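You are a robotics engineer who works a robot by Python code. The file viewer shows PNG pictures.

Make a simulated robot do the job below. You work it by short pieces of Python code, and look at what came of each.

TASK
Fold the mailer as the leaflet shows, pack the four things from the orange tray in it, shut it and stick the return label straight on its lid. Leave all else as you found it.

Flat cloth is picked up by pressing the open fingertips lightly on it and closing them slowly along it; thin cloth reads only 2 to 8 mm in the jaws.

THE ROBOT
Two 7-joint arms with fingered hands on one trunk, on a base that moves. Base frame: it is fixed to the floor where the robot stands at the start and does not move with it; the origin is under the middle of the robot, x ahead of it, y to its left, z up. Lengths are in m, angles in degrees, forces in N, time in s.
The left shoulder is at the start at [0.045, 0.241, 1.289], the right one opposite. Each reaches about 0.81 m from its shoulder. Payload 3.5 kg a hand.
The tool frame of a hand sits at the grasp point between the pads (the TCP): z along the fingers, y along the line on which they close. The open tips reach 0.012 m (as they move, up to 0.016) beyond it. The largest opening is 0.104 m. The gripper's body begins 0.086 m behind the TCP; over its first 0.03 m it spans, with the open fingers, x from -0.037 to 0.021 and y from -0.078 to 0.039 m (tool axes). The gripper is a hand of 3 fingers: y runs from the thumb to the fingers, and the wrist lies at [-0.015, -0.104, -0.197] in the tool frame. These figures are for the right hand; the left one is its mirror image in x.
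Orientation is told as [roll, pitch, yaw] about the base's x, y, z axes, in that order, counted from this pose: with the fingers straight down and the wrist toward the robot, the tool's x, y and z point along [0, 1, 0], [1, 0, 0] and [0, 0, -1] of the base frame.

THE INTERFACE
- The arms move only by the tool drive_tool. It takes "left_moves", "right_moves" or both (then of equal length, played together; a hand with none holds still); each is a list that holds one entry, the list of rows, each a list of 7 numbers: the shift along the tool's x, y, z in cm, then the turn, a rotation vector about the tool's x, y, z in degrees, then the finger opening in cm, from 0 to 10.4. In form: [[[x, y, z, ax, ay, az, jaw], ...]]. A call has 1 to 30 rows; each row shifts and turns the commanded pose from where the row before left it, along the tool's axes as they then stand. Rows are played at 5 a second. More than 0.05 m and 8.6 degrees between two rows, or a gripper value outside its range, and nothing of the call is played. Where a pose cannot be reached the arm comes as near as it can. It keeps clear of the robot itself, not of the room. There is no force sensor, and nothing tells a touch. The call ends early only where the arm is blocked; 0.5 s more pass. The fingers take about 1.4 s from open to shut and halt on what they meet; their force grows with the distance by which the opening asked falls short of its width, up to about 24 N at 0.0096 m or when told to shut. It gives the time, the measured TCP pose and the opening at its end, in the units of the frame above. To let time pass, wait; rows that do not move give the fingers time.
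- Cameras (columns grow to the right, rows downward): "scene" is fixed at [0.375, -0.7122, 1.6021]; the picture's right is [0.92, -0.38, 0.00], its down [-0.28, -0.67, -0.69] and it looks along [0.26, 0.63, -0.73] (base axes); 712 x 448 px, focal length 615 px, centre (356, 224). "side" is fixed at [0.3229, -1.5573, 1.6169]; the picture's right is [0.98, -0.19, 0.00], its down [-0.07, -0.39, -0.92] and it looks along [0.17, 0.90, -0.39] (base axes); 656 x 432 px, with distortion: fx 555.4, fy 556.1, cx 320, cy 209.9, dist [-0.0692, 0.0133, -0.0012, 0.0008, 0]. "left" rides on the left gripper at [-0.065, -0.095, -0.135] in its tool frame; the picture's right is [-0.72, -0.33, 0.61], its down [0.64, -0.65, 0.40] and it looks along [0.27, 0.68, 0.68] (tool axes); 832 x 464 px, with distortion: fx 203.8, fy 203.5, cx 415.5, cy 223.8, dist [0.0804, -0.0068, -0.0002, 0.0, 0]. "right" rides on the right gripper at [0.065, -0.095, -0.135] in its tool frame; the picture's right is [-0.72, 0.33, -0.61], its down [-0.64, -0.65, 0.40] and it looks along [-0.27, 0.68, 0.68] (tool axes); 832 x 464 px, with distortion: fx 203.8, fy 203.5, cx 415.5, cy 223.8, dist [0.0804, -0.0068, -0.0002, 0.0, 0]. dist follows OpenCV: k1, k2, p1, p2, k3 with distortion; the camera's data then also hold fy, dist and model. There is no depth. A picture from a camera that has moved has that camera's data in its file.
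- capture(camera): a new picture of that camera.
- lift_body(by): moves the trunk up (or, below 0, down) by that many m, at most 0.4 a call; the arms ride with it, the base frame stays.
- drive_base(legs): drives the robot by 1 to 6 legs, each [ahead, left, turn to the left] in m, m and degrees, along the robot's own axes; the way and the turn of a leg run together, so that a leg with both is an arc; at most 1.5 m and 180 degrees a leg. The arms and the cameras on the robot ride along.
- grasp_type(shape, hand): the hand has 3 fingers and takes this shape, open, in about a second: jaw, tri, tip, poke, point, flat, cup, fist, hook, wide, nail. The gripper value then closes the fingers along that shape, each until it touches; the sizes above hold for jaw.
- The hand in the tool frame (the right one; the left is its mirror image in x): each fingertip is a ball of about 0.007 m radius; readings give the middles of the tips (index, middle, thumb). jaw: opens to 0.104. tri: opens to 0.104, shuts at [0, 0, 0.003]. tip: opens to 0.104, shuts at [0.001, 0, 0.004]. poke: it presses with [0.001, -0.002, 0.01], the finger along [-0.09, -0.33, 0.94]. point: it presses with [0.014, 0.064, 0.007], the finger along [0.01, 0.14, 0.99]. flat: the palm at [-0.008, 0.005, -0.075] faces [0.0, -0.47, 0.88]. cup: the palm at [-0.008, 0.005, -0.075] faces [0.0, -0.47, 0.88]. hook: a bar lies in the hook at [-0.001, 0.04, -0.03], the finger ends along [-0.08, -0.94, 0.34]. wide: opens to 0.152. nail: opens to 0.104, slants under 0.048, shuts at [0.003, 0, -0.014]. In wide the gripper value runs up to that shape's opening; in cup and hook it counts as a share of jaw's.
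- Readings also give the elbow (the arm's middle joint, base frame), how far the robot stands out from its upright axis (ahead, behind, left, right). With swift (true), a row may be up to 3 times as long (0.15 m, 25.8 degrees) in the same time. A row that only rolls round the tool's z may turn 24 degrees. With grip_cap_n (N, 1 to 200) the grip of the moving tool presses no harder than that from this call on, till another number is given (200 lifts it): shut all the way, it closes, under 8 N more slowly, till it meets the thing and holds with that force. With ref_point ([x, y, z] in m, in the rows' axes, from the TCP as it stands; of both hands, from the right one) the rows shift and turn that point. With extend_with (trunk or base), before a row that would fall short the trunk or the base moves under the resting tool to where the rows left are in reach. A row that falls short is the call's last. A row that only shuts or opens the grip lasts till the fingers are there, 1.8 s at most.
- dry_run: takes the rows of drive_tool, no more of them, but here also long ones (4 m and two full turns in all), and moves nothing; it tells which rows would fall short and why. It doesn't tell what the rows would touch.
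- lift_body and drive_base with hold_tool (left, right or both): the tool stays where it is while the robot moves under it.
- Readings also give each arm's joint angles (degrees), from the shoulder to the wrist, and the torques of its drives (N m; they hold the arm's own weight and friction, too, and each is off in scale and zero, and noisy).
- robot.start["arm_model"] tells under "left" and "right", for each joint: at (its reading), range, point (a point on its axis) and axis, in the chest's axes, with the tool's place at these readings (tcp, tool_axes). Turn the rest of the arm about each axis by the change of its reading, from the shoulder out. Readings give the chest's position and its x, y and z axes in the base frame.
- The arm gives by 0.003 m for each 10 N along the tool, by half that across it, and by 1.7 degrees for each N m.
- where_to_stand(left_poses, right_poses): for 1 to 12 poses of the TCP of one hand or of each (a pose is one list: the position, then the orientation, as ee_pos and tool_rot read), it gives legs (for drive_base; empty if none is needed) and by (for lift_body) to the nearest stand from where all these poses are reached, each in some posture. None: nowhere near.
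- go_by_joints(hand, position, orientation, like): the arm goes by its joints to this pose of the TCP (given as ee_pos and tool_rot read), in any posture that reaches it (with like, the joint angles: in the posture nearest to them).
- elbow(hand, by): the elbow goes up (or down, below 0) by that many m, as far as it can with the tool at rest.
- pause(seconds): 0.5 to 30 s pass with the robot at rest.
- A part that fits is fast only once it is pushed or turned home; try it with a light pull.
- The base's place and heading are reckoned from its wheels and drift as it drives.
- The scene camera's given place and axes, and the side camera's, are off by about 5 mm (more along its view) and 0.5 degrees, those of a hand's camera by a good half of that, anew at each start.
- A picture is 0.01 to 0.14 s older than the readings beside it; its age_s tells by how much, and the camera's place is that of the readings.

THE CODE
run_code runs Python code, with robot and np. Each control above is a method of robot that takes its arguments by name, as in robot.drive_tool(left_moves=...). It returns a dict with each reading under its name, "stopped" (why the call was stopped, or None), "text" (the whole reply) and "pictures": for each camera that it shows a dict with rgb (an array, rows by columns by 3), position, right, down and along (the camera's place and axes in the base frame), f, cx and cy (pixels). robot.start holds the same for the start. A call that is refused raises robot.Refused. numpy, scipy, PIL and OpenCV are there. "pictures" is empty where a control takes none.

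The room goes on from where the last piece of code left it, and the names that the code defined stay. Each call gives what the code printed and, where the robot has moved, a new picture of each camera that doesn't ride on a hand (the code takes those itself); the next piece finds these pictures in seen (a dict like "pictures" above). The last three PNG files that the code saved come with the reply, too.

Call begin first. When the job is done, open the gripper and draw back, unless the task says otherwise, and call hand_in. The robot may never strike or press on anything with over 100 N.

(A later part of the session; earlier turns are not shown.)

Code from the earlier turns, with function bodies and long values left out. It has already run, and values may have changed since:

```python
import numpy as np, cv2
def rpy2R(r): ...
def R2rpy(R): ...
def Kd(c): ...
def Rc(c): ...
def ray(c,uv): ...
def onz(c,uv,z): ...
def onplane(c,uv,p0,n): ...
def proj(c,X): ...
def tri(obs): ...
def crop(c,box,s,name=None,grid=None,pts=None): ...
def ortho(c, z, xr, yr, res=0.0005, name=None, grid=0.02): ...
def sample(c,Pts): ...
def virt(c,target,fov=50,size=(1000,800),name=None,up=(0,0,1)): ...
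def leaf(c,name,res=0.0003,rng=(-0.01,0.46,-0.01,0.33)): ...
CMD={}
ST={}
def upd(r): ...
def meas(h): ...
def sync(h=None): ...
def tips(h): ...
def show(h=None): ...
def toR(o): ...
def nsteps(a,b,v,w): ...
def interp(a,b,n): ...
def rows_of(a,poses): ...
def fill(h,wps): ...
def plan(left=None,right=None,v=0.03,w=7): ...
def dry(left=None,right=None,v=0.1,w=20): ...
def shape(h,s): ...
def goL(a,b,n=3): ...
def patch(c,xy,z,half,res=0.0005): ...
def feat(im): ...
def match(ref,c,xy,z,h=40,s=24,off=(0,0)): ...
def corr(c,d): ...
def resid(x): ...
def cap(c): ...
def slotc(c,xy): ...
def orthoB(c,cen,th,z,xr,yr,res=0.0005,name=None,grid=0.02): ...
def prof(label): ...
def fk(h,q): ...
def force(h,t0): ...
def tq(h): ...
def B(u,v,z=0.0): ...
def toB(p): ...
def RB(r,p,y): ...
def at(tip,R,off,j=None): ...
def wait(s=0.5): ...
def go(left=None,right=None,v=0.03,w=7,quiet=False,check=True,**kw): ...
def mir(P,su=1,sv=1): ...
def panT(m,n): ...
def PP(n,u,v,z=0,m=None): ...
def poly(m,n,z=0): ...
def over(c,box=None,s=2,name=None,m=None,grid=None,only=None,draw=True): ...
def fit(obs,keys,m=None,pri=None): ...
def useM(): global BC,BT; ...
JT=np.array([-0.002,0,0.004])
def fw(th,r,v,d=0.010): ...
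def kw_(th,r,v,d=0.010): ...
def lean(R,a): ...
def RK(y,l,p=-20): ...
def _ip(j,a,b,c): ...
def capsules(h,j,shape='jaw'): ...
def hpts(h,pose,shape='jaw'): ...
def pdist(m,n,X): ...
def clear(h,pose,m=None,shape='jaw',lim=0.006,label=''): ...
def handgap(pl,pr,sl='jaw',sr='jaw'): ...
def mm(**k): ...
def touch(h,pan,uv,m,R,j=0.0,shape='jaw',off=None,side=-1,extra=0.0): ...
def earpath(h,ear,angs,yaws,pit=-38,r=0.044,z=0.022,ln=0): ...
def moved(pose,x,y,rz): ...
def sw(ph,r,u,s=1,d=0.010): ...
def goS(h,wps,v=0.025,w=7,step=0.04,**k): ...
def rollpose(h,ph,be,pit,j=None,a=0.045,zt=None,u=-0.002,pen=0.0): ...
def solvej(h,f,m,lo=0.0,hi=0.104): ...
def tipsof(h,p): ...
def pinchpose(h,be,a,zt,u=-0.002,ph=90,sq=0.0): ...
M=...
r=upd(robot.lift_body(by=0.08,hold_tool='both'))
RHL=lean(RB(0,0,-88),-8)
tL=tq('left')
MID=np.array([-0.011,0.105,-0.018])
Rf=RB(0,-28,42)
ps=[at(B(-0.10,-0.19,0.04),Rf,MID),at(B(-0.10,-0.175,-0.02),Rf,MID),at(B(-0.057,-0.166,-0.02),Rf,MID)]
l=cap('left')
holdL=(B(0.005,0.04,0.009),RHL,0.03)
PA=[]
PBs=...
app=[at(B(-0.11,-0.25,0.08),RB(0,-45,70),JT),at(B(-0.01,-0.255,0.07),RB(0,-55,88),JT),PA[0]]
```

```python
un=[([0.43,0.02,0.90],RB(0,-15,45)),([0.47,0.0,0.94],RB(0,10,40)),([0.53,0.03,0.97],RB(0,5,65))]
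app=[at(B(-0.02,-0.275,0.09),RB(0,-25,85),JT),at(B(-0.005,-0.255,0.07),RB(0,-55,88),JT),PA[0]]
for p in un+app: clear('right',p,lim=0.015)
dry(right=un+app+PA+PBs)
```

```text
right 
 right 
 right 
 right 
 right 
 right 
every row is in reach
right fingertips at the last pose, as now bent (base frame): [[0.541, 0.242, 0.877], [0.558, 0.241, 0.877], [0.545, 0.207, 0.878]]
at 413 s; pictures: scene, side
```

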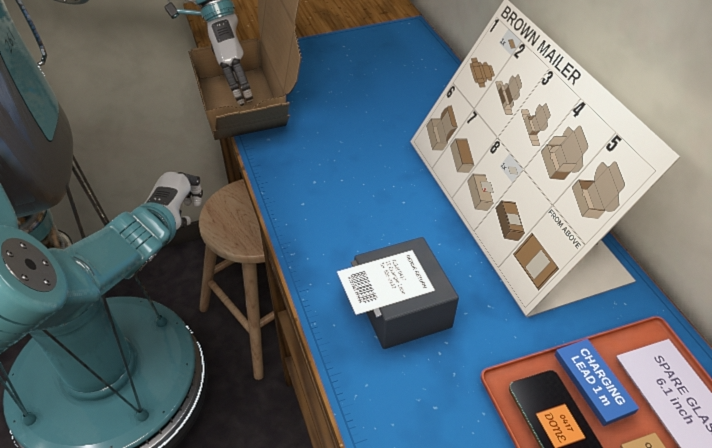

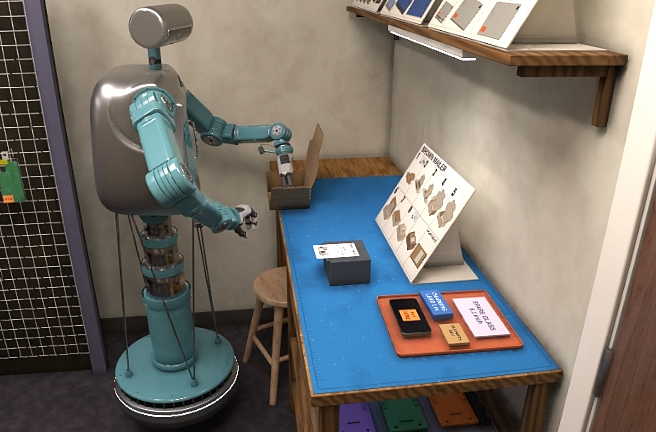

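```python
Sx=cap('scene');Dx=cap('side')
for a,b in [((337,270),(312.5,244.5)),((413,248),(353,242)),((434,291),(359,255.5)),((354,315),(316,258))]: print(tri([(Sx,a),(Dx,b)]))
go(left=[(B(0.005,0.025,0.02),)],v=0.008,quiet=True)
go(left=[(B(0.005,0.04,0.022),None,0.03)],v=0.01,quiet=True);tL=tq('left')
go(left=[(B(0.005,0.04,0.001),)],v=0.006);print(force('left',tL))
go(right=un,v=0.03)
go(right=app[:1],v=0.02)
```

```text
(array([ 0.5608, -0.2143,  0.9297]), [array([-0.7,  0.3]), array([ 0.4, -0.1])])
(array([ 0.6753, -0.2189,  0.93  ]), [array([-1.3,  0.7]), array([ 0.7, -0.3])])
(array([ 0.6711, -0.2967,  0.9276]), [array([-0.1,  0. ]), array([ 0.1, -0. ])])
(array([ 0.5555, -0.2922,  0.9287]), [array([ 0., -0.]), array([-0., -0.])])
left pos [0.5654 0.3681 0.8685] rpy [8.5, -0.6, -91.8] gap 0.0309 err mm [ 1.6 -2.2 11.5] deg [-0.3 -0.5 -0.1] q [35.3, 30.8, -36.7, 88.3, 71.9, -73.0, -67.4] elb [0.3015, 0.5955, 1.0521]
[-3.5037  0.2123 18.6701]
right pos [0.5274 0.0295 0.9702] rpy [0.1, 4.8, 60.8] gap 0.0193 err mm [-2.6 -0.5  0.2] deg [ 0.2 -0.  -0.5] q [97.2, 57.4, -111.9, 114.1, 85.8, -39.4, -4.8] elb [0.3339, -0.2622, 1.2676]
right pos [0.5155 0.0558 0.9513] rpy [0.2, -25.3, 81.0] gap 0.0193 err mm [-0.6 -0.5  1.7] deg [ 0.3  0.1 -0.2] q [63.6, 62.5, -85.8, 101.3, 140.7, -36.7, -86.2] elb [0.2905, -0.277, 1.1859]
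at 421 s; pictures: scene, side
```

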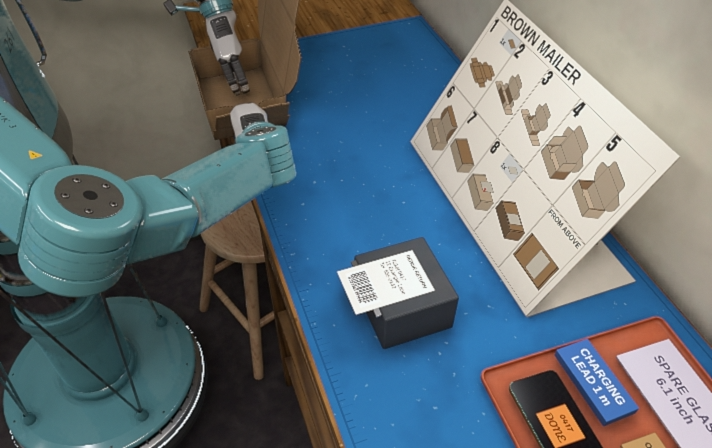

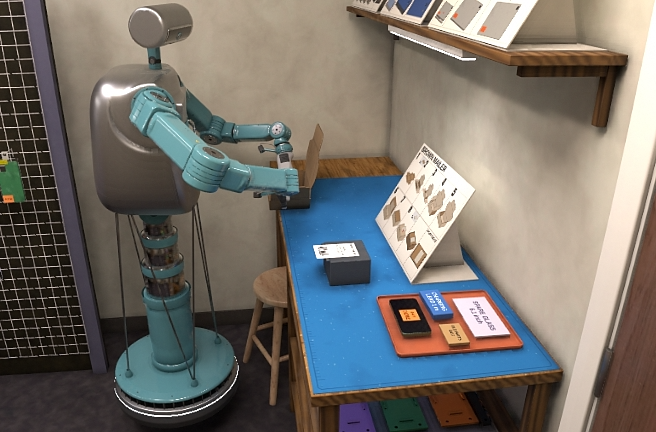

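```python
go(right=[at(B(-0.005,-0.245,0.075),RB(0,-52,88),JT),PA[0]],v=0.015,w=5);tR=tq('right')
go(right=PA[1:],v=0.008,w=4);print(toB(tips('right')),force('right',tR))
go(right=PBs[:3],v=0.005,w=3);print(toB(tips('right')),force('right',tR))
M.update(SR=90,pR=50,IR=50);over(cap('left'),(250,0,650,300),3,'a.png',grid=50,only=['base','SR','IR','F'])
go(right=PBs[3:7],v=0.004,w=3);print(toB(tips('right')),force('right',tR))
M.update(SR=90,pR=84,IR=84);over(cap('left'),(300,50,500,250),5,'b.png',grid=50,only=['base','SR','IR','F'])
```

```text
right pos [0.5372 0.11   0.9123] rpy [-0.6, -60.1, 86.7] gap 0.0193 err mm [-0.7 -1.2 -0.4] deg [ 0.1 -0.3 -0.1] q [32.8, 32.7, -46.5, 60.9, 151.5, -73.4, -116.1] elb [0.2945, -0.1649, 1.0456]
right pos [0.5456 0.2225 0.9452] rpy [-0.1, -57.4, 86.1] gap 0.0558 err mm [ 0.3 -2.   1.8] deg [ 0.4 -0.1 -0.3] q [32.2, 22.4, -42.7, 72.4, 135.0, -58.0, -102.5] elb [0.3013, -0.1169, 1.0266]
[[-0.0094 -0.0842  0.1195]
 [ 0.0076 -0.0883  0.1159]
 [-0.0035 -0.1253  0.0578]] [-0.961  -8.6278  1.0681]
right pos [0.5467 0.2415 0.916 ] rpy [-0.3, -30.8, 86.1] gap 0.0557 err mm [-0.7  0.   2.2] deg [ 0.2 -0.3 -0.3] q [48.4, 28.2, -65.6, 83.6, 112.3, -39.7, -71.2] elb [0.3496, -0.144, 1.0784]
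[[-0.0094 -0.0576  0.0749]
 [ 0.0072 -0.0578  0.0748]
 [-0.0037 -0.1186  0.0394]] [-3.452  -6.2333  2.7457]
right pos [0.5473 0.2305 0.8859] rpy [-0.1, -2.8, 85.8] gap 0.0249 err mm [0.7 0.4 2.6] deg [ 0.1 -0.1 -0.5] q [66.2, 23.3, -85.6, 84.2, 86.0, -45.2, -34.0] elb [0.4057, -0.1143, 1.135]
[[-0.0083 -0.0819  0.0278]
 [ 0.0091 -0.0813  0.0272]
 [-0.0029 -0.1166  0.0268]] [-2.9177 -2.2998  3.1558]
at 433 s; pictures: scene, side, a.png, b.png
```

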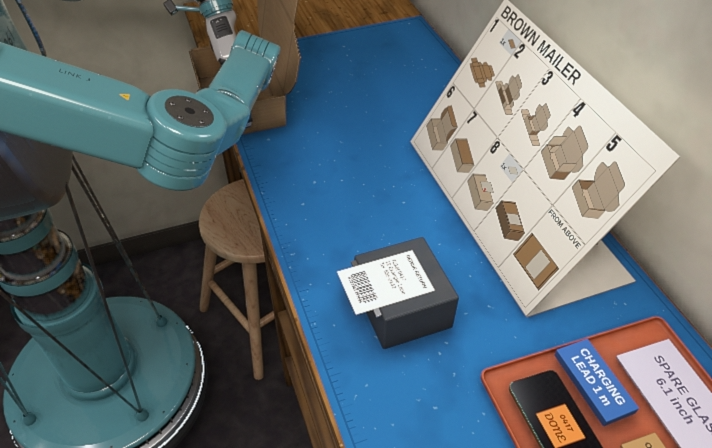

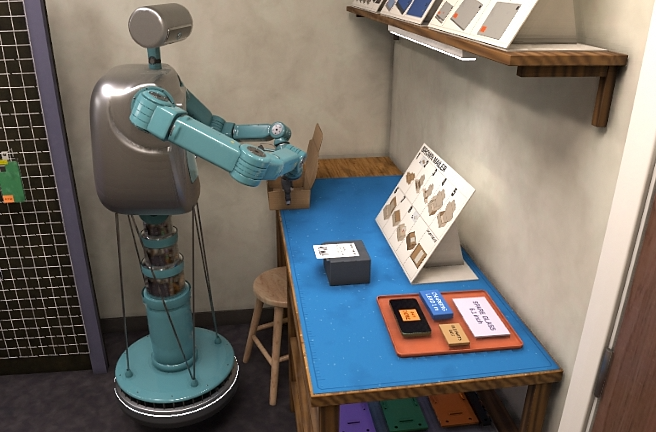

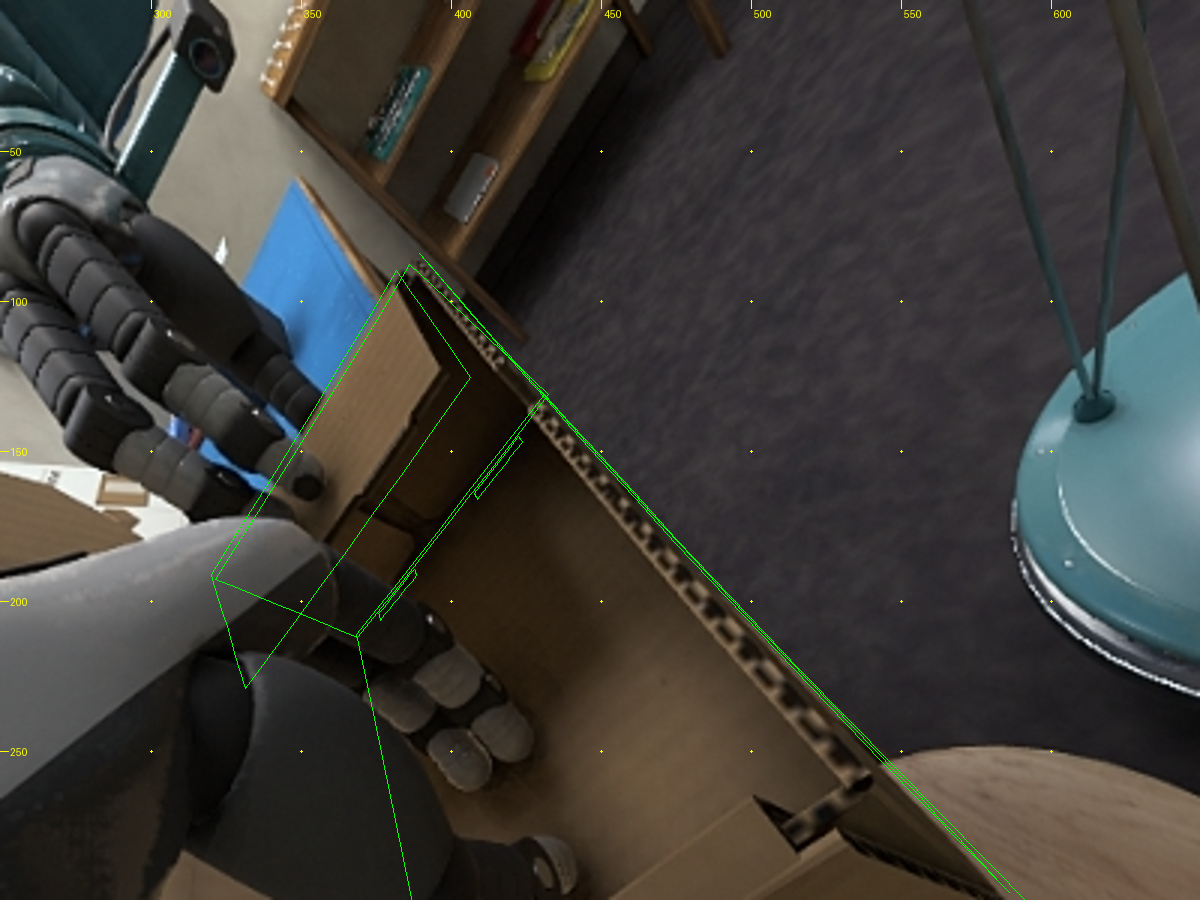

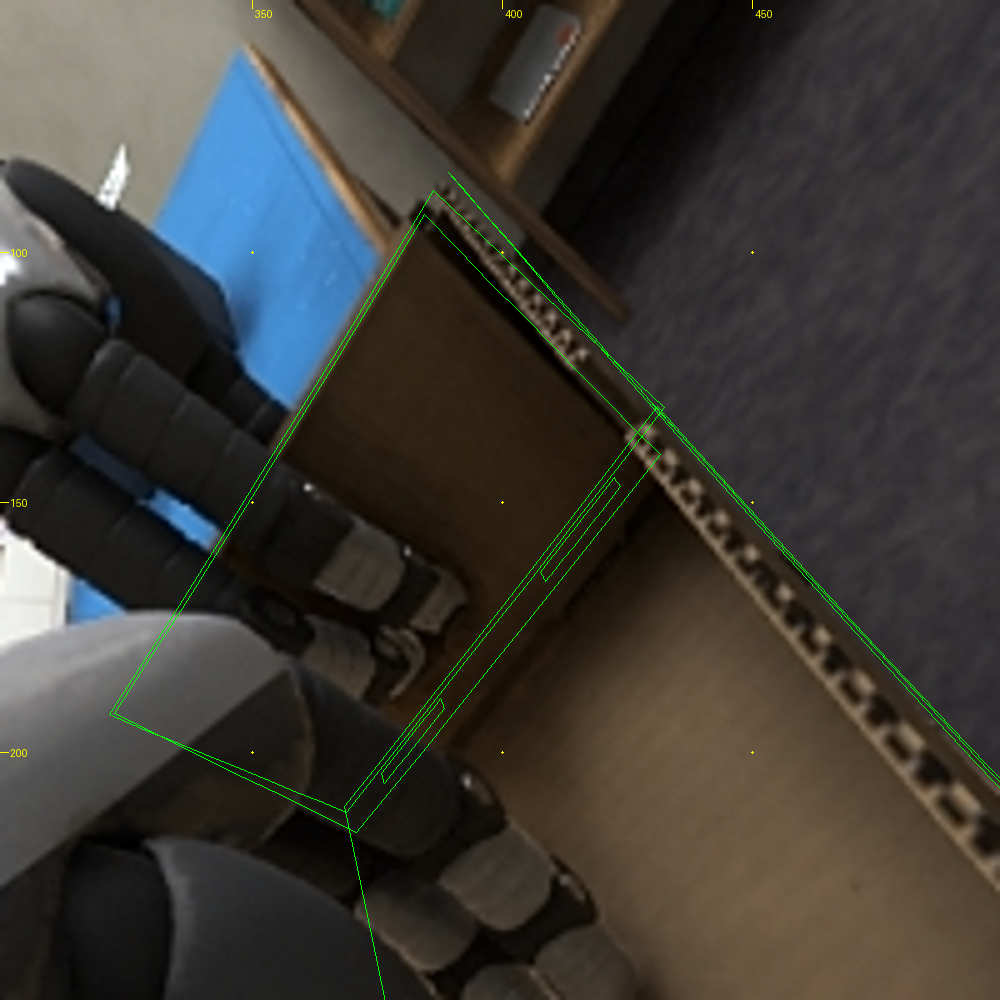

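```python
p=PBs[7];go(right=[(p[0]+[0,0,0.003],p[1],0.011)],v=0.001,w=1);print(toB(tips('right')),force('right',tR))
go(right=[(None,None,0.004)]);print(toB(tips('right')),force('right',tR))
over(cap('left'),(300,50,500,250),5,'b.png',draw=False)
```

```text
right pos [0.5475 0.2295 0.8866] rpy [-0.4, -0.6, 85.9] gap 0.0195 err mm [1.2 3.8 4.1] deg [ 0.6 -0.4 -0.4] q [67.4, 22.6, -86.5, 84.4, 84.2, -46.6, -31.5] elb [0.4088, -0.1068, 1.1372]
[[-0.0077 -0.0842  0.0276]
 [ 0.0089 -0.0848  0.0274]
 [-0.0014 -0.1152  0.028 ]] [-2.3628  4.0595  2.8914]
right pos [0.5473 0.2294 0.8866] rpy [-0.4, -0.6, 85.9] gap 0.0187 err mm [1.  3.7 4.1] deg [ 0.6 -0.4 -0.4] q [67.4, 22.5, -86.5, 84.3, 84.2, -46.6, -31.6] elb [0.4088, -0.1068, 1.1372]
[[-0.0074 -0.0847  0.0266]
 [ 0.0087 -0.0849  0.0274]
 [-0.0016 -0.1153  0.028 ]] [-2.8512  2.8417  3.3476]
at 435 s; pictures: scene, side, b.png
```

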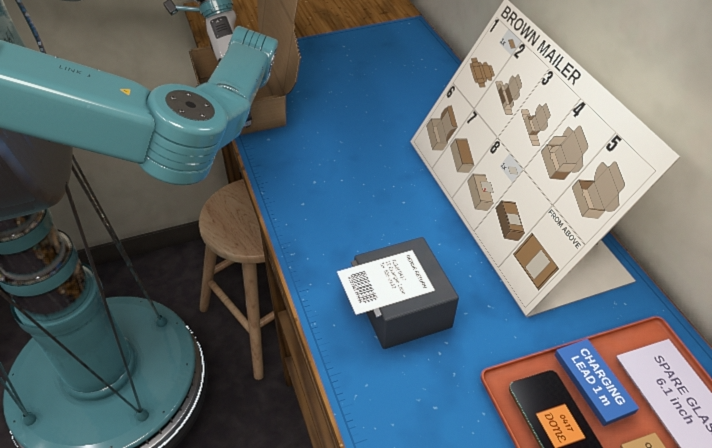

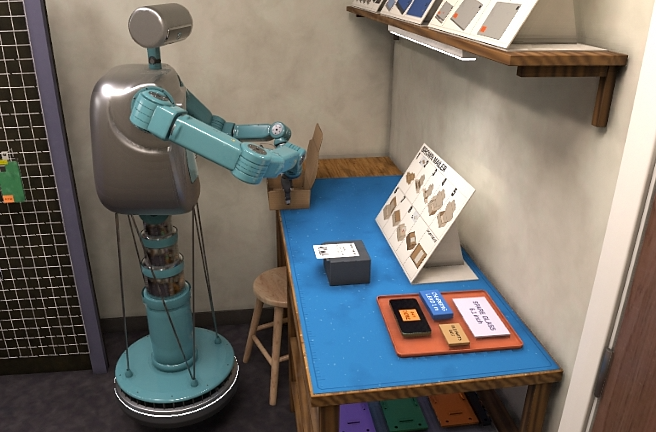

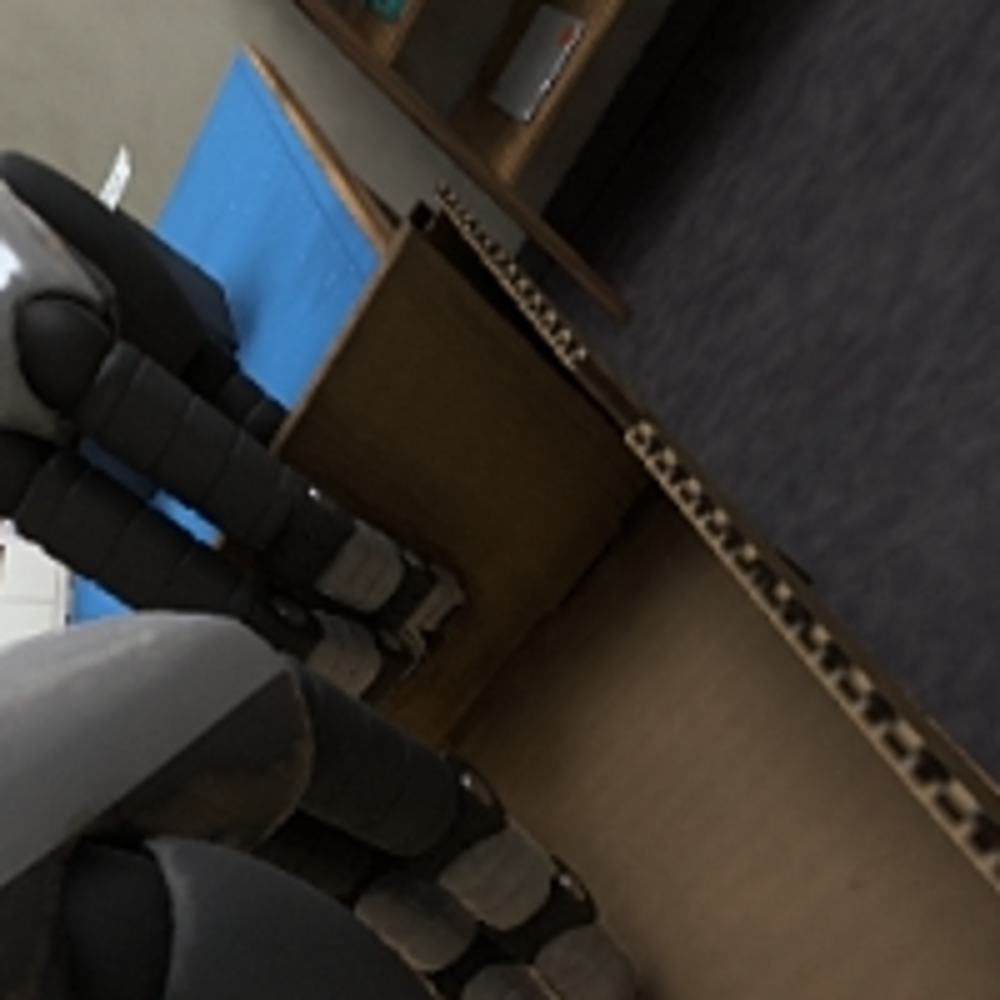

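```python
base_p=CMD['right'][0].copy()
for dz,pit in [(0.004,-2),(0.007,-4),(0.009,-6)]:
    go(right=[(base_p+[0,0,dz],RB(0,pit,90),0.0)],v=0.001,w=1,quiet=True);print(dz,ST['right_finger_gap'],toB(tips('right'))[:,1:].ravel(),force('right',tR))
    if ST['right_finger_gap']<0.0145: break
over(cap('left'),(300,50,500,250),5,'b.png',draw=False)
```

```text
0.004 0.0157 [-0.0931  0.0278 -0.0929  0.0287 -0.1162  0.0284] [-3.6103 -1.9557 -2.5962]
0.007 0.0077 [-0.0963  0.0306 -0.0952  0.0302 -0.1141  0.0298] [-3.8677 -5.9103 -4.6245]
at 440 s; pictures: scene, side, b.png
```

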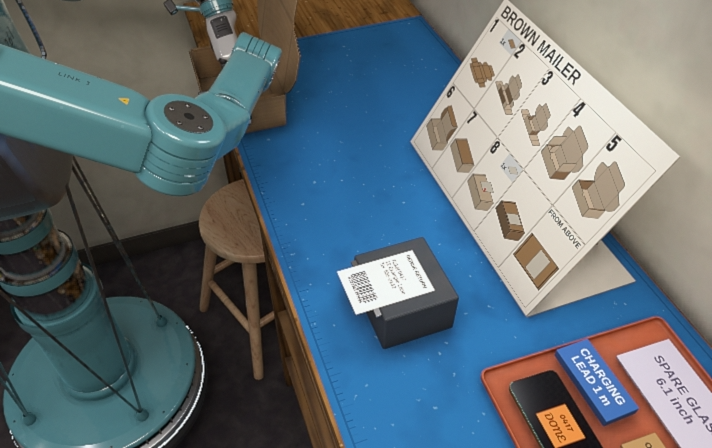

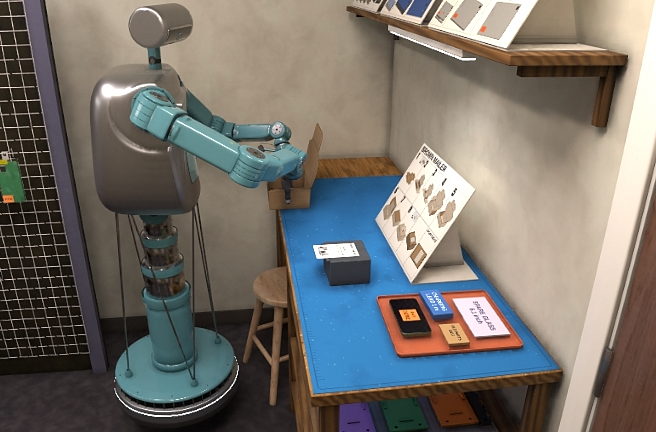

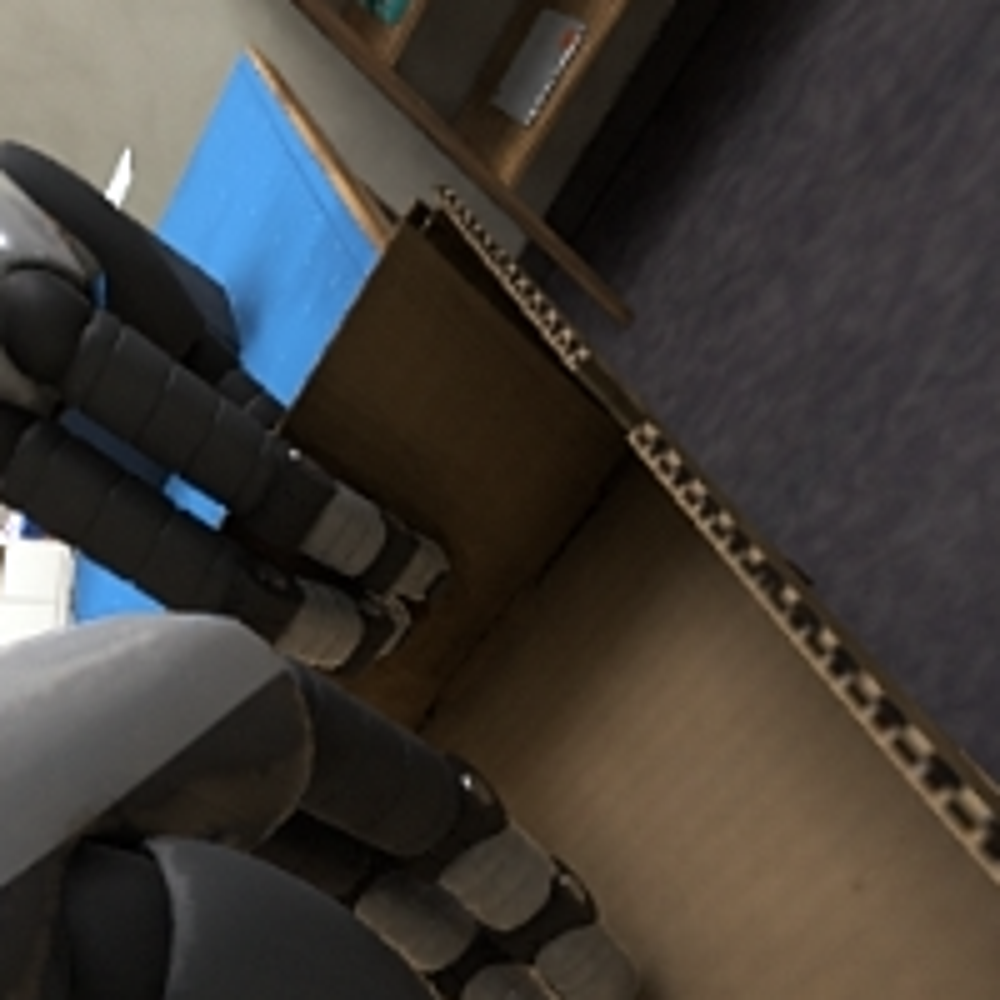

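```python
go(right=[(base_p+[0,0,-0.003],RB(0,0,90),0.0)],v=0.002,w=1.5);print(toB(tips('right'))[:,1:].ravel(),force('right',tR))
go(right=[(None,None,0.05)],quiet=True);wait(0.5)
go(right=[(CMD['right'][0]+[0,0,0.08],)],v=0.015,quiet=True)
M.update(SR=90,pR=90,IR=90)
over(cap('left'),(300,50,500,250),5,'a.png',draw=False)
go(left=[(B(0.005,0.04,0.022),)],v=0.008,quiet=True)
go(right=[(B(-0.01,-0.22,0.12),RB(0,0,60))],v=0.03,quiet=True)
go(left=[(B(-0.005,0.04,0.11),),(B(0.02,0.10,0.10),RB(0,0,-35),0.0)],v=0.025,quiet=True)
l=cap('left');over(l,None,1.7,'b.png',draw=False)
go(left=[(B(0.0,0.22,0.12),RB(0,0,-45))],v=0.03,quiet=True);print(ST['stands out'])
go(right=[(B(0.02,-0.10,0.10),RB(0,0,35),0.0)],v=0.03,quiet=True)
rr=cap('right');over(rr,None,1.7,'c.png',draw=False)
```

```text
right pos [0.5463 0.2264 0.8848] rpy [-0.4, -0.7, 85.7] gap 0.0083 err mm [-0.   0.7  5.3] deg [ 0.7 -0.4 -0.6] q [67.0, 22.8, -86.1, 84.3, 84.1, -46.8, -31.7] elb [0.4058, -0.1095, 1.1372]
[-0.0948  0.0261 -0.0959  0.0274 -0.1147  0.0262] [-4.9651 -8.5387  8.9237]
[0.516, 0.24, 0.546, 0.514]
at 454 s; pictures: scene, side, a.png, b.png, c.png
```

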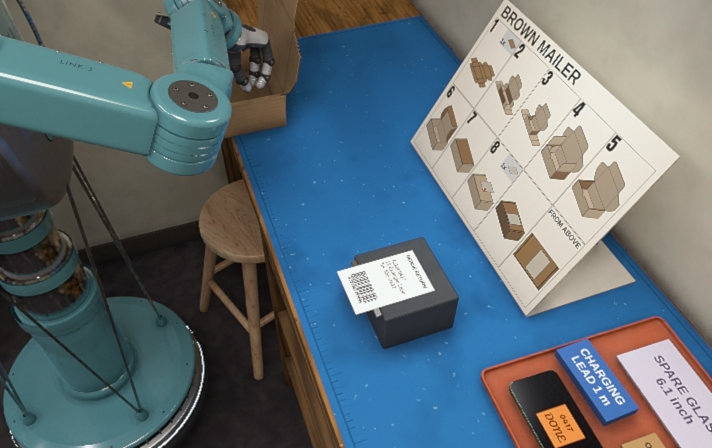

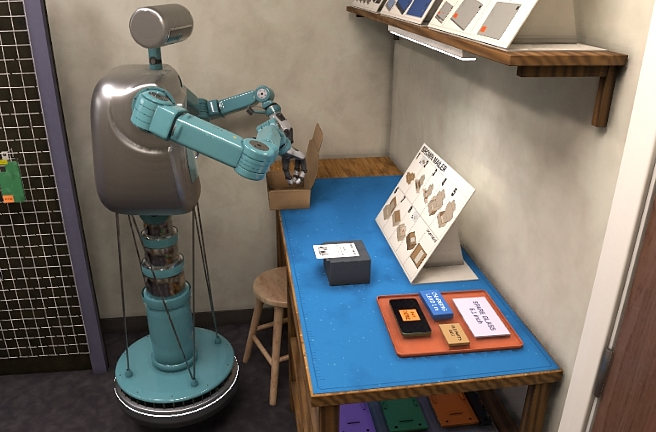

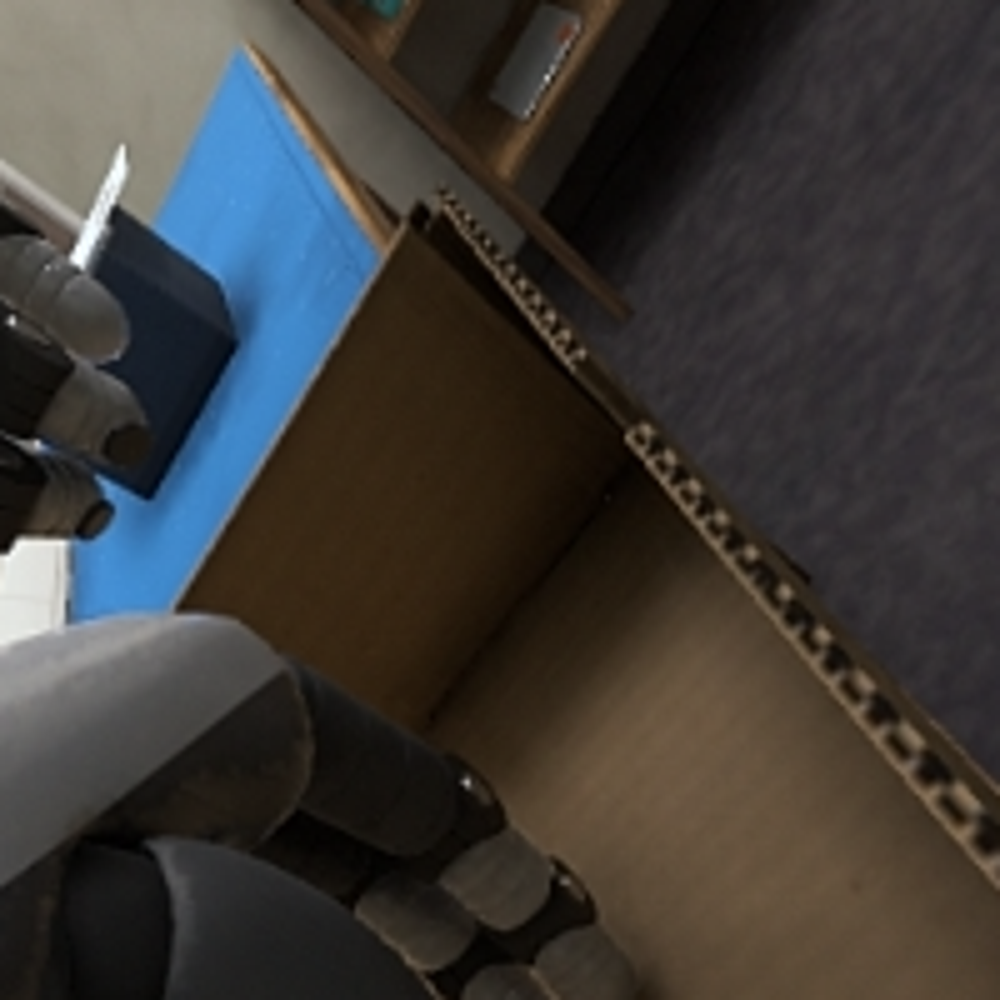

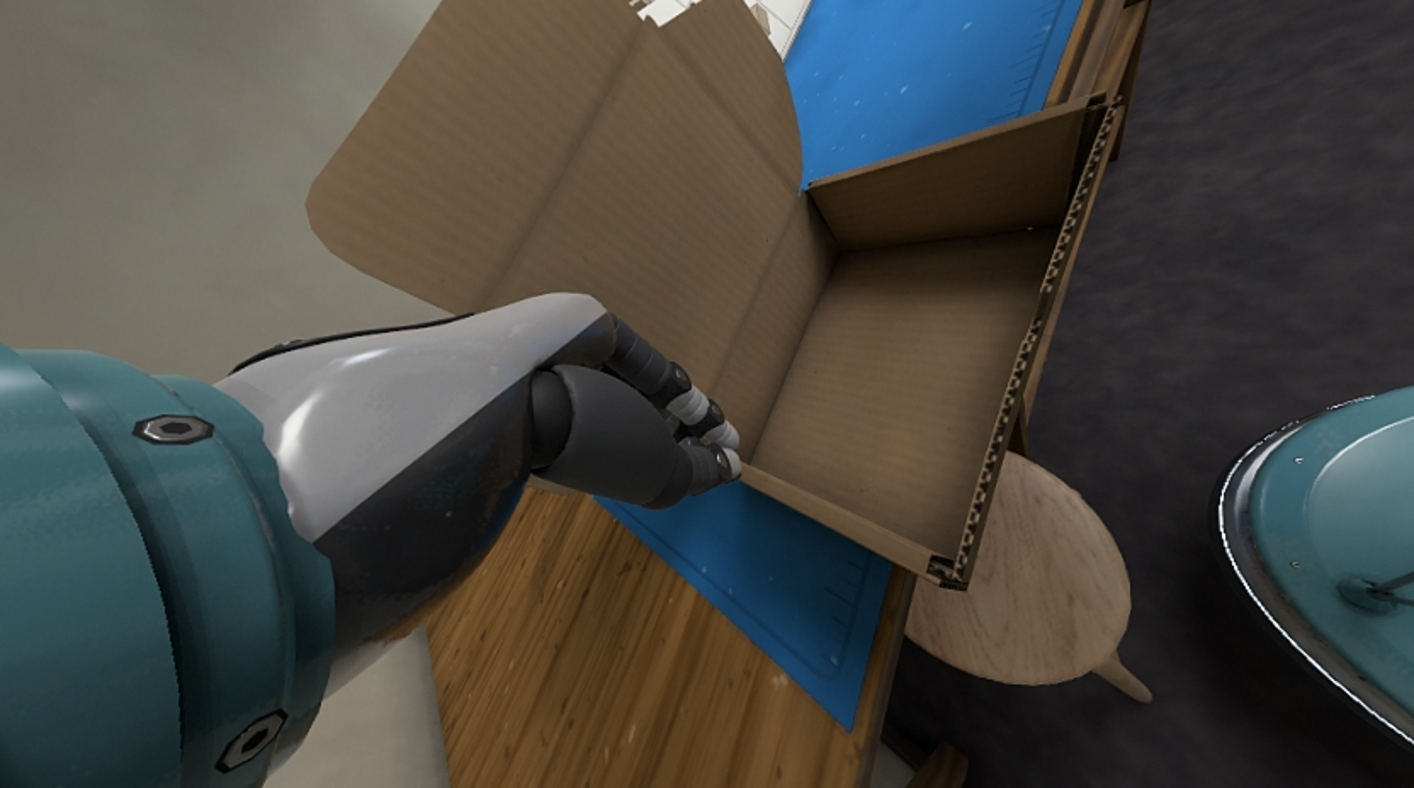

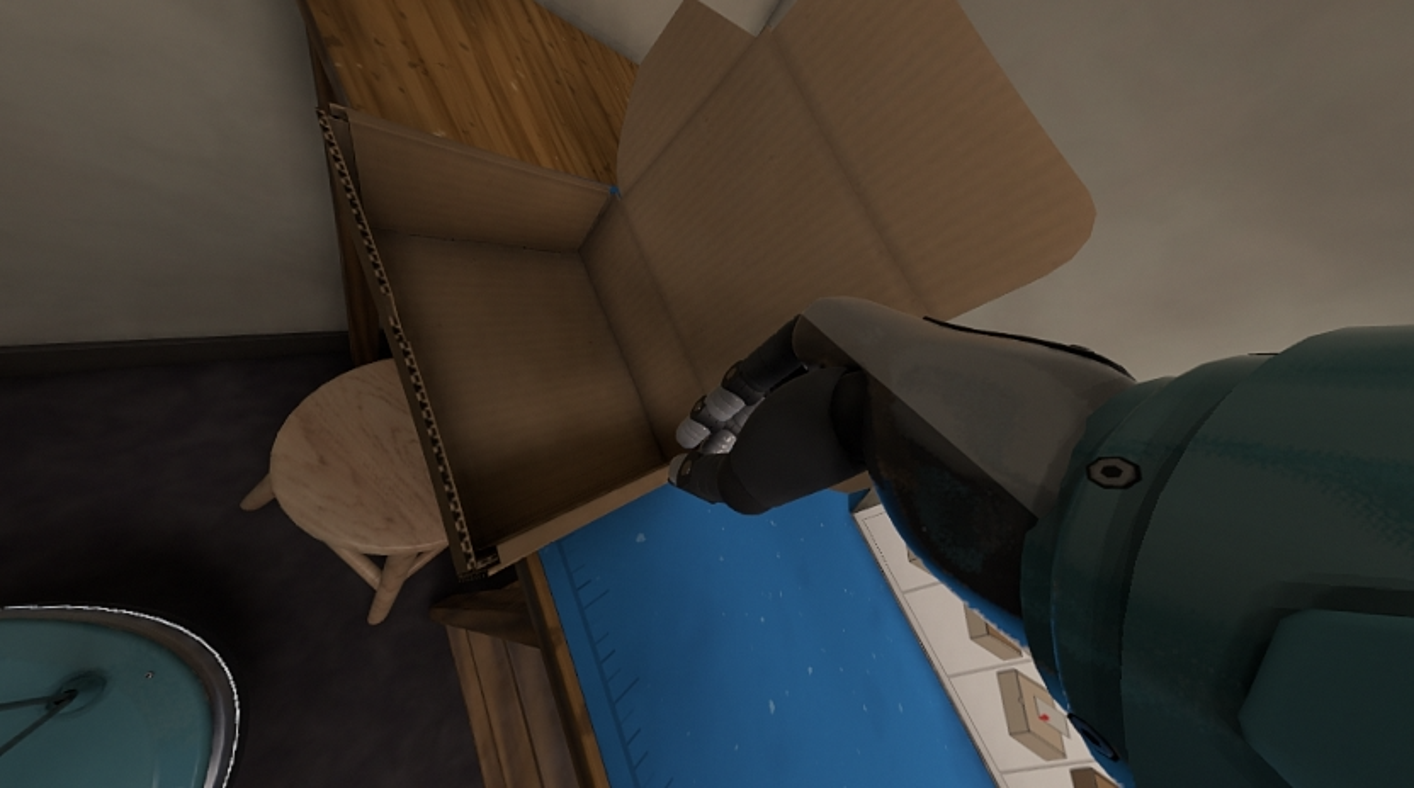

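```python
M=fit([(rr,('F',-.137,-.106),(275,336)),(rr,('F',-.137,.106),(189,64)),(rr,('K',.137,.106),(361,112)),(rr,('lid',.271,.096),(452,19)),(l,('F',-.137,.106),(565,345)),(l,('F',-.137,-.106),(657,59)),(l,('K',.137,-.106),(474,110)),(l,('base',.069,-.0995),(492,147)),(rr,('base',.069,.0995),(342,147))],['x','y','rz','F','K','lid']);useM()
go(right=[(B(-0.01,-0.24,0.12),RB(0,0,50))],v=0.03,quiet=True)
Rp=lean(RB(0,0,-92),-10)
a=(B(-0.115,0.0,0.10),Rp,0.09);b=(B(-0.11,0.0,0.028),Rp,0.09)
c=touch('left','F',(-0.069-0.025,0.0),M,Rp,0.09);print(toB(c[0]));clear('left',b);clear('left',c)
goS('left',[(B(-0.06,0.06,0.11),RB(0,0,-80),0.09),a,b,c],v=0.025)
go(left=[(c[0]+B(0.048,0)-B(0,0),)],v=0.006)
go(left=[(c[0]+B(0.025,0)-B(0,0),),(c[0]+B(0.025,0,0.08)-B(0,0),)],v=0.015,quiet=True)
M['x']+=0.045;M['y']-=0.003;useM()
over(cap('right'),None,1.7,'a.png',grid=50)
```

```text
{'x': 0.5599, 'y': 0.33, 'rz': -3.9, 'F': 83.4, 'K': 87.1, 'lid': -11.2} res [ 0.  -0.8 -3.6 -2.6 -0.5  0.2 -0.7  0.3 -4.  -3.6  0.3 -4.1 -1.2 -0.6 -0.6  1.4 -0.1  2.7]
[-0.0907  0.0001  0.0256]
 left 
 left F:mid2 +0,mid1 +0,mid0 +1
[0.48, 0.24, 0.479, 0.527] [0.2529, 0.6232, 1.0387]
left pos [0.5194 0.3323 0.8835] rpy [10.3, 0.3, -95.7] gap 0.0914 err mm [ 2.1 -0.7  1.9] deg [-0.1 -0.3  0.1] q [30.9, 31.7, -38.8, 102.6, 66.5, -73.9, -59.6] elb [0.286, 0.6002, 1.0406]
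at 469 s; pictures: scene, side, a.png
```

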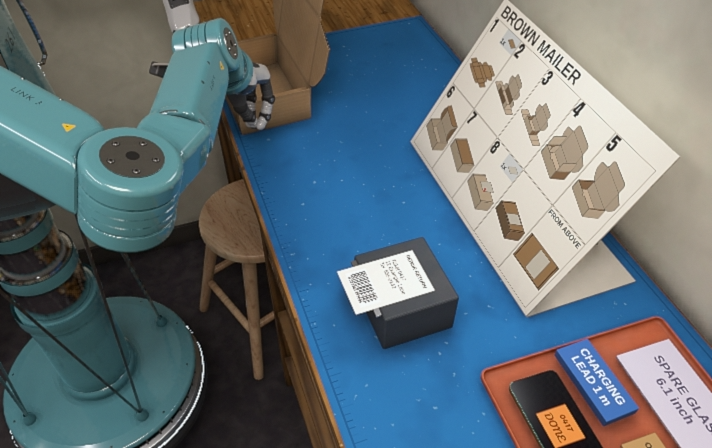

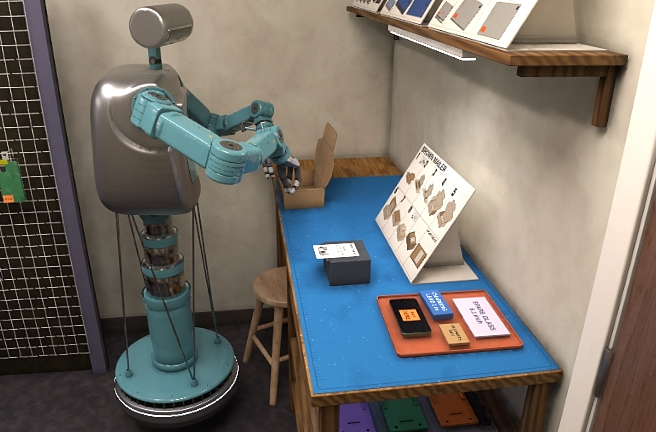

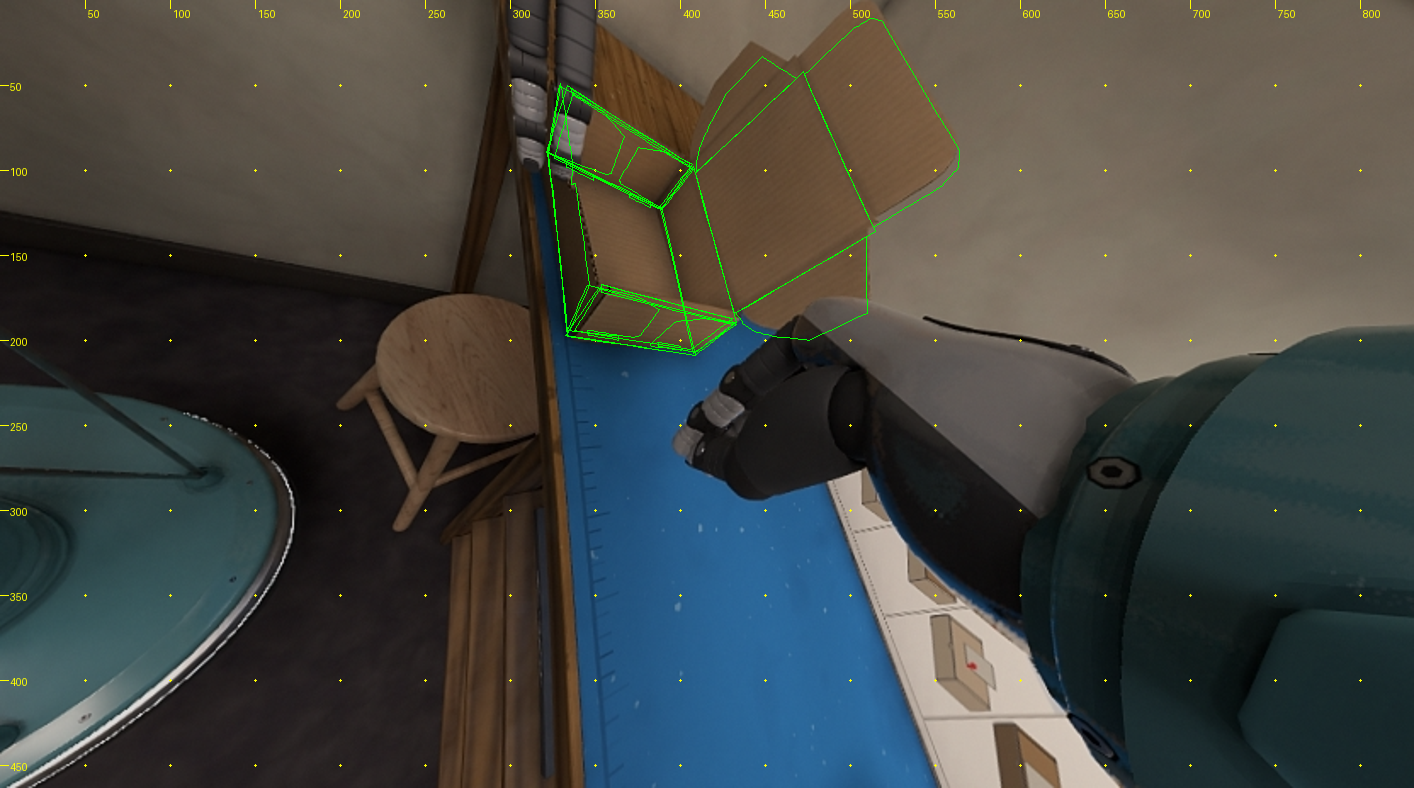

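```python
M.update(rz=-2.5,F=87);useM()
go(right=[([0.60,-0.10,1.04],RB(0,0,35))],v=0.03,quiet=True)
Rp=RB(0,0,2)
c=touch('left','SL',(-0.005,0.109+0.033),M,Rp,0.085);clear('left',c,lim=0.012);print(toB(c[0]))
dv=B(0,1)-B(0,0)
a=(c[0]+dv*0.02+[0,0,0.075],Rp,0.085);b=(c[0]+dv*0.015,Rp,0.085);clear('left',a,lim=0.012)
dry(left=[a,b,c,(c[0]-dv*0.15,)])
goS('left',[a,b],v=0.03)
go(left=[c,(c[0]-dv*0.15,)],v=0.008)
go(left=[(c[0]-dv*0.13,),(c[0]-dv*0.12+[-0.01,0,0.08],)],v=0.015,quiet=True)
M['x']-=dv[0]*0.15;M['y']-=dv[1]*0.15;useM()
l=cap('left');over(l,None,1.7,'a.png',grid=50)
```

```text
left eFL:thb1 +6,thb2 +9; eKL:idx1 +2,idx0 +4,idx2 +4; SL:idx1 +0,idx0 +1,idx2 +3; pL:idx0 +1,idx1 +2,thb1 +5; IL:idx0 +8,idx1 +8,idx2 +11
[-0.0049  0.1258  0.036 ]
 left 
every row is in reach
left fingertips at the last pose, as now bent (base frame): [[0.652, 0.297, 0.889], [0.652, 0.314, 0.889], [0.547, 0.304, 0.89]]
[0.583, 0.24, 0.442, 0.585] [0.2538, 0.5869, 1.0152]
left pos [0.6006 0.3038 0.8937] rpy [0.1, -0.5, -0.2] gap 0.0853 err mm [1.7 0.7 1.7] deg [ 0.1 -0.5  0.3] q [31.0, 12.1, -41.4, 100.7, 1.7, -84.3, 42.2] elb [0.3013, 0.5045, 1.0114]
at 485 s; pictures: scene, side, a.png
```

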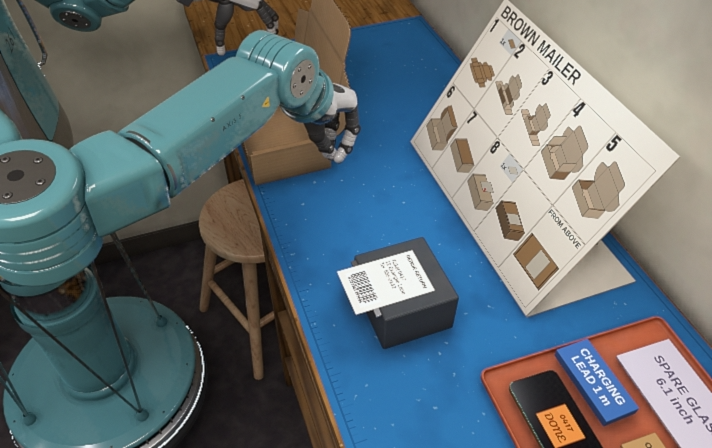

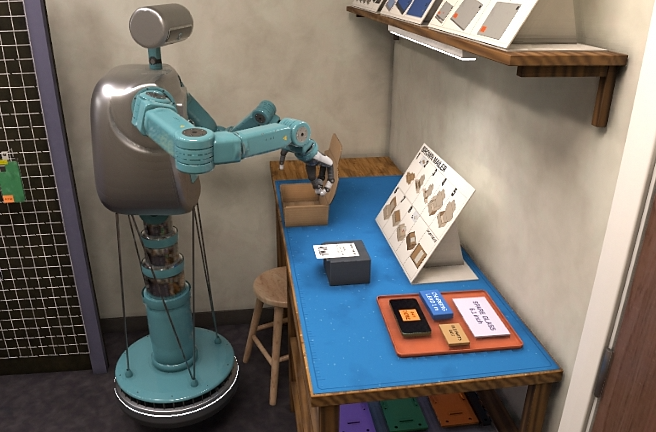

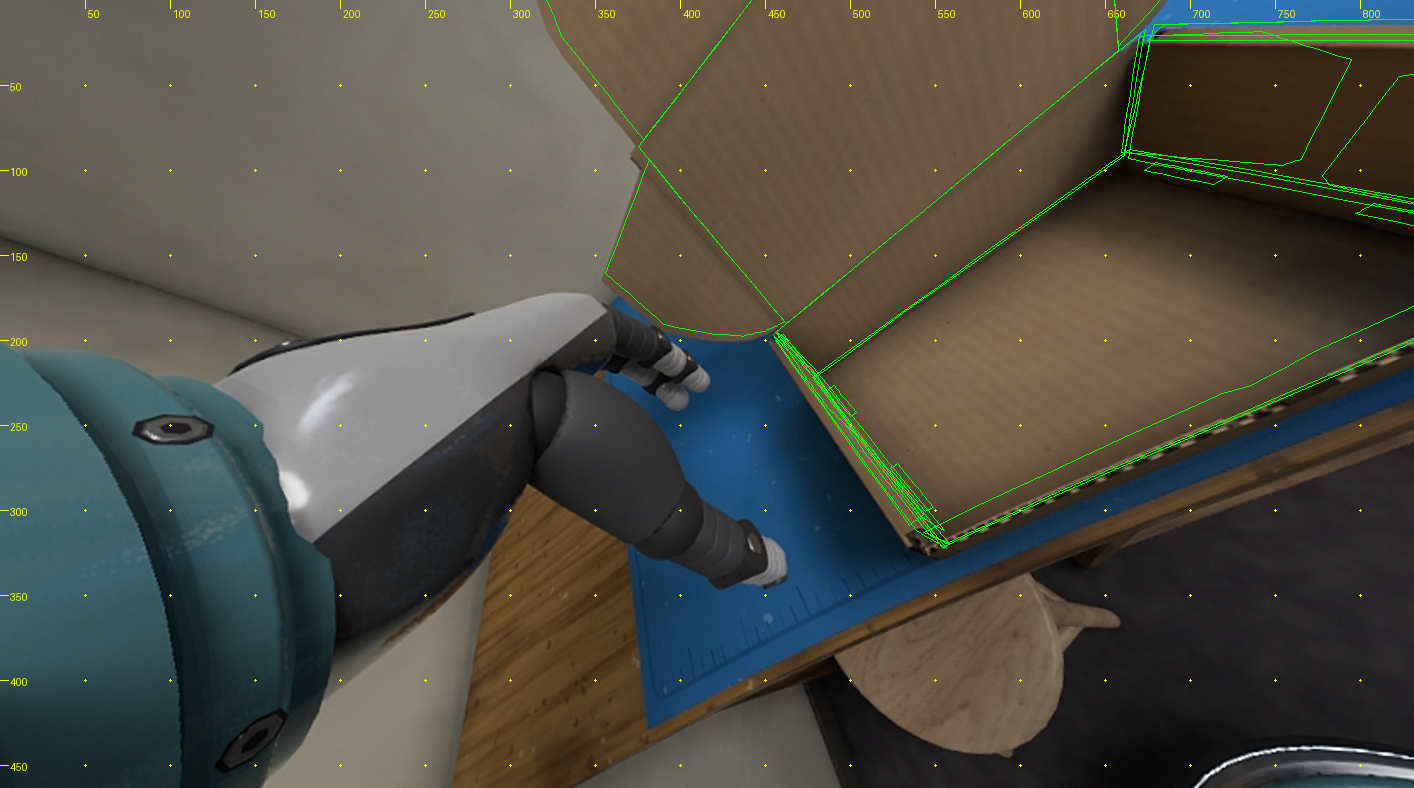

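```python
go(left=[([0.53,0.40,1.05],RB(0,0,-20))],right=[(B(0.02,-0.17,0.11),RB(0,0,35))],v=0.03,quiet=True)
rr=cap('right');l=cap('left');over(rr,(100,0,550,330),3,'a.png',grid=20);over(l,(350,0,750,300),3,'b.png',grid=20)
go(right=[([0.53,-0.03,1.05],RB(0,0,15))],v=0.03)
print(ST['stands out'],ST['robot x, y, heading'])
r=upd(robot.drive_base(legs=[[0.0,-0.35,0],[0.085,-0.13,0]]));print(r['stopped'],ST['robot x, y, heading']);sync();show()
```

```text
right pos [ 0.5278 -0.0301  1.0503] rpy [0.1, -0.3, 12.1] gap 0.0 err mm [-2.2 -0.1  0.3] deg [ 0.2 -0.3 -0.4] q [76.8, 71.5, -75.1, 133.4, 55.1, -68.6, 54.3] elb [0.2691, -0.2958, 1.238]
[0.506, 0.24, 0.459, 0.583] [0.0959, 0.218, 0.5]
None [0.1873, -0.2586, 0.2]
left pos [ 0.6189 -0.0739  1.0519] rpy [0.5, -0.3, -21.9] gap 0.0861 err mm [0. 0. 0.] deg [0. 0. 0.] q [35.3, 31.2, -21.0, 131.8, 39.7, -103.5, 23.2] elb [0.3911, 0.1309, 1.0555]
right pos [ 0.6176 -0.505   1.0495] rpy [0.1, -0.2, 12.5] gap 0.0 err mm [0. 0. 0.] deg [0. 0. 0.] q [76.8, 71.4, -75.1, 133.3, 55.1, -68.5, 54.1] elb [0.3614, -0.7731, 1.2378]
at 492 s; pictures: scene, side, a.png, b.png
```

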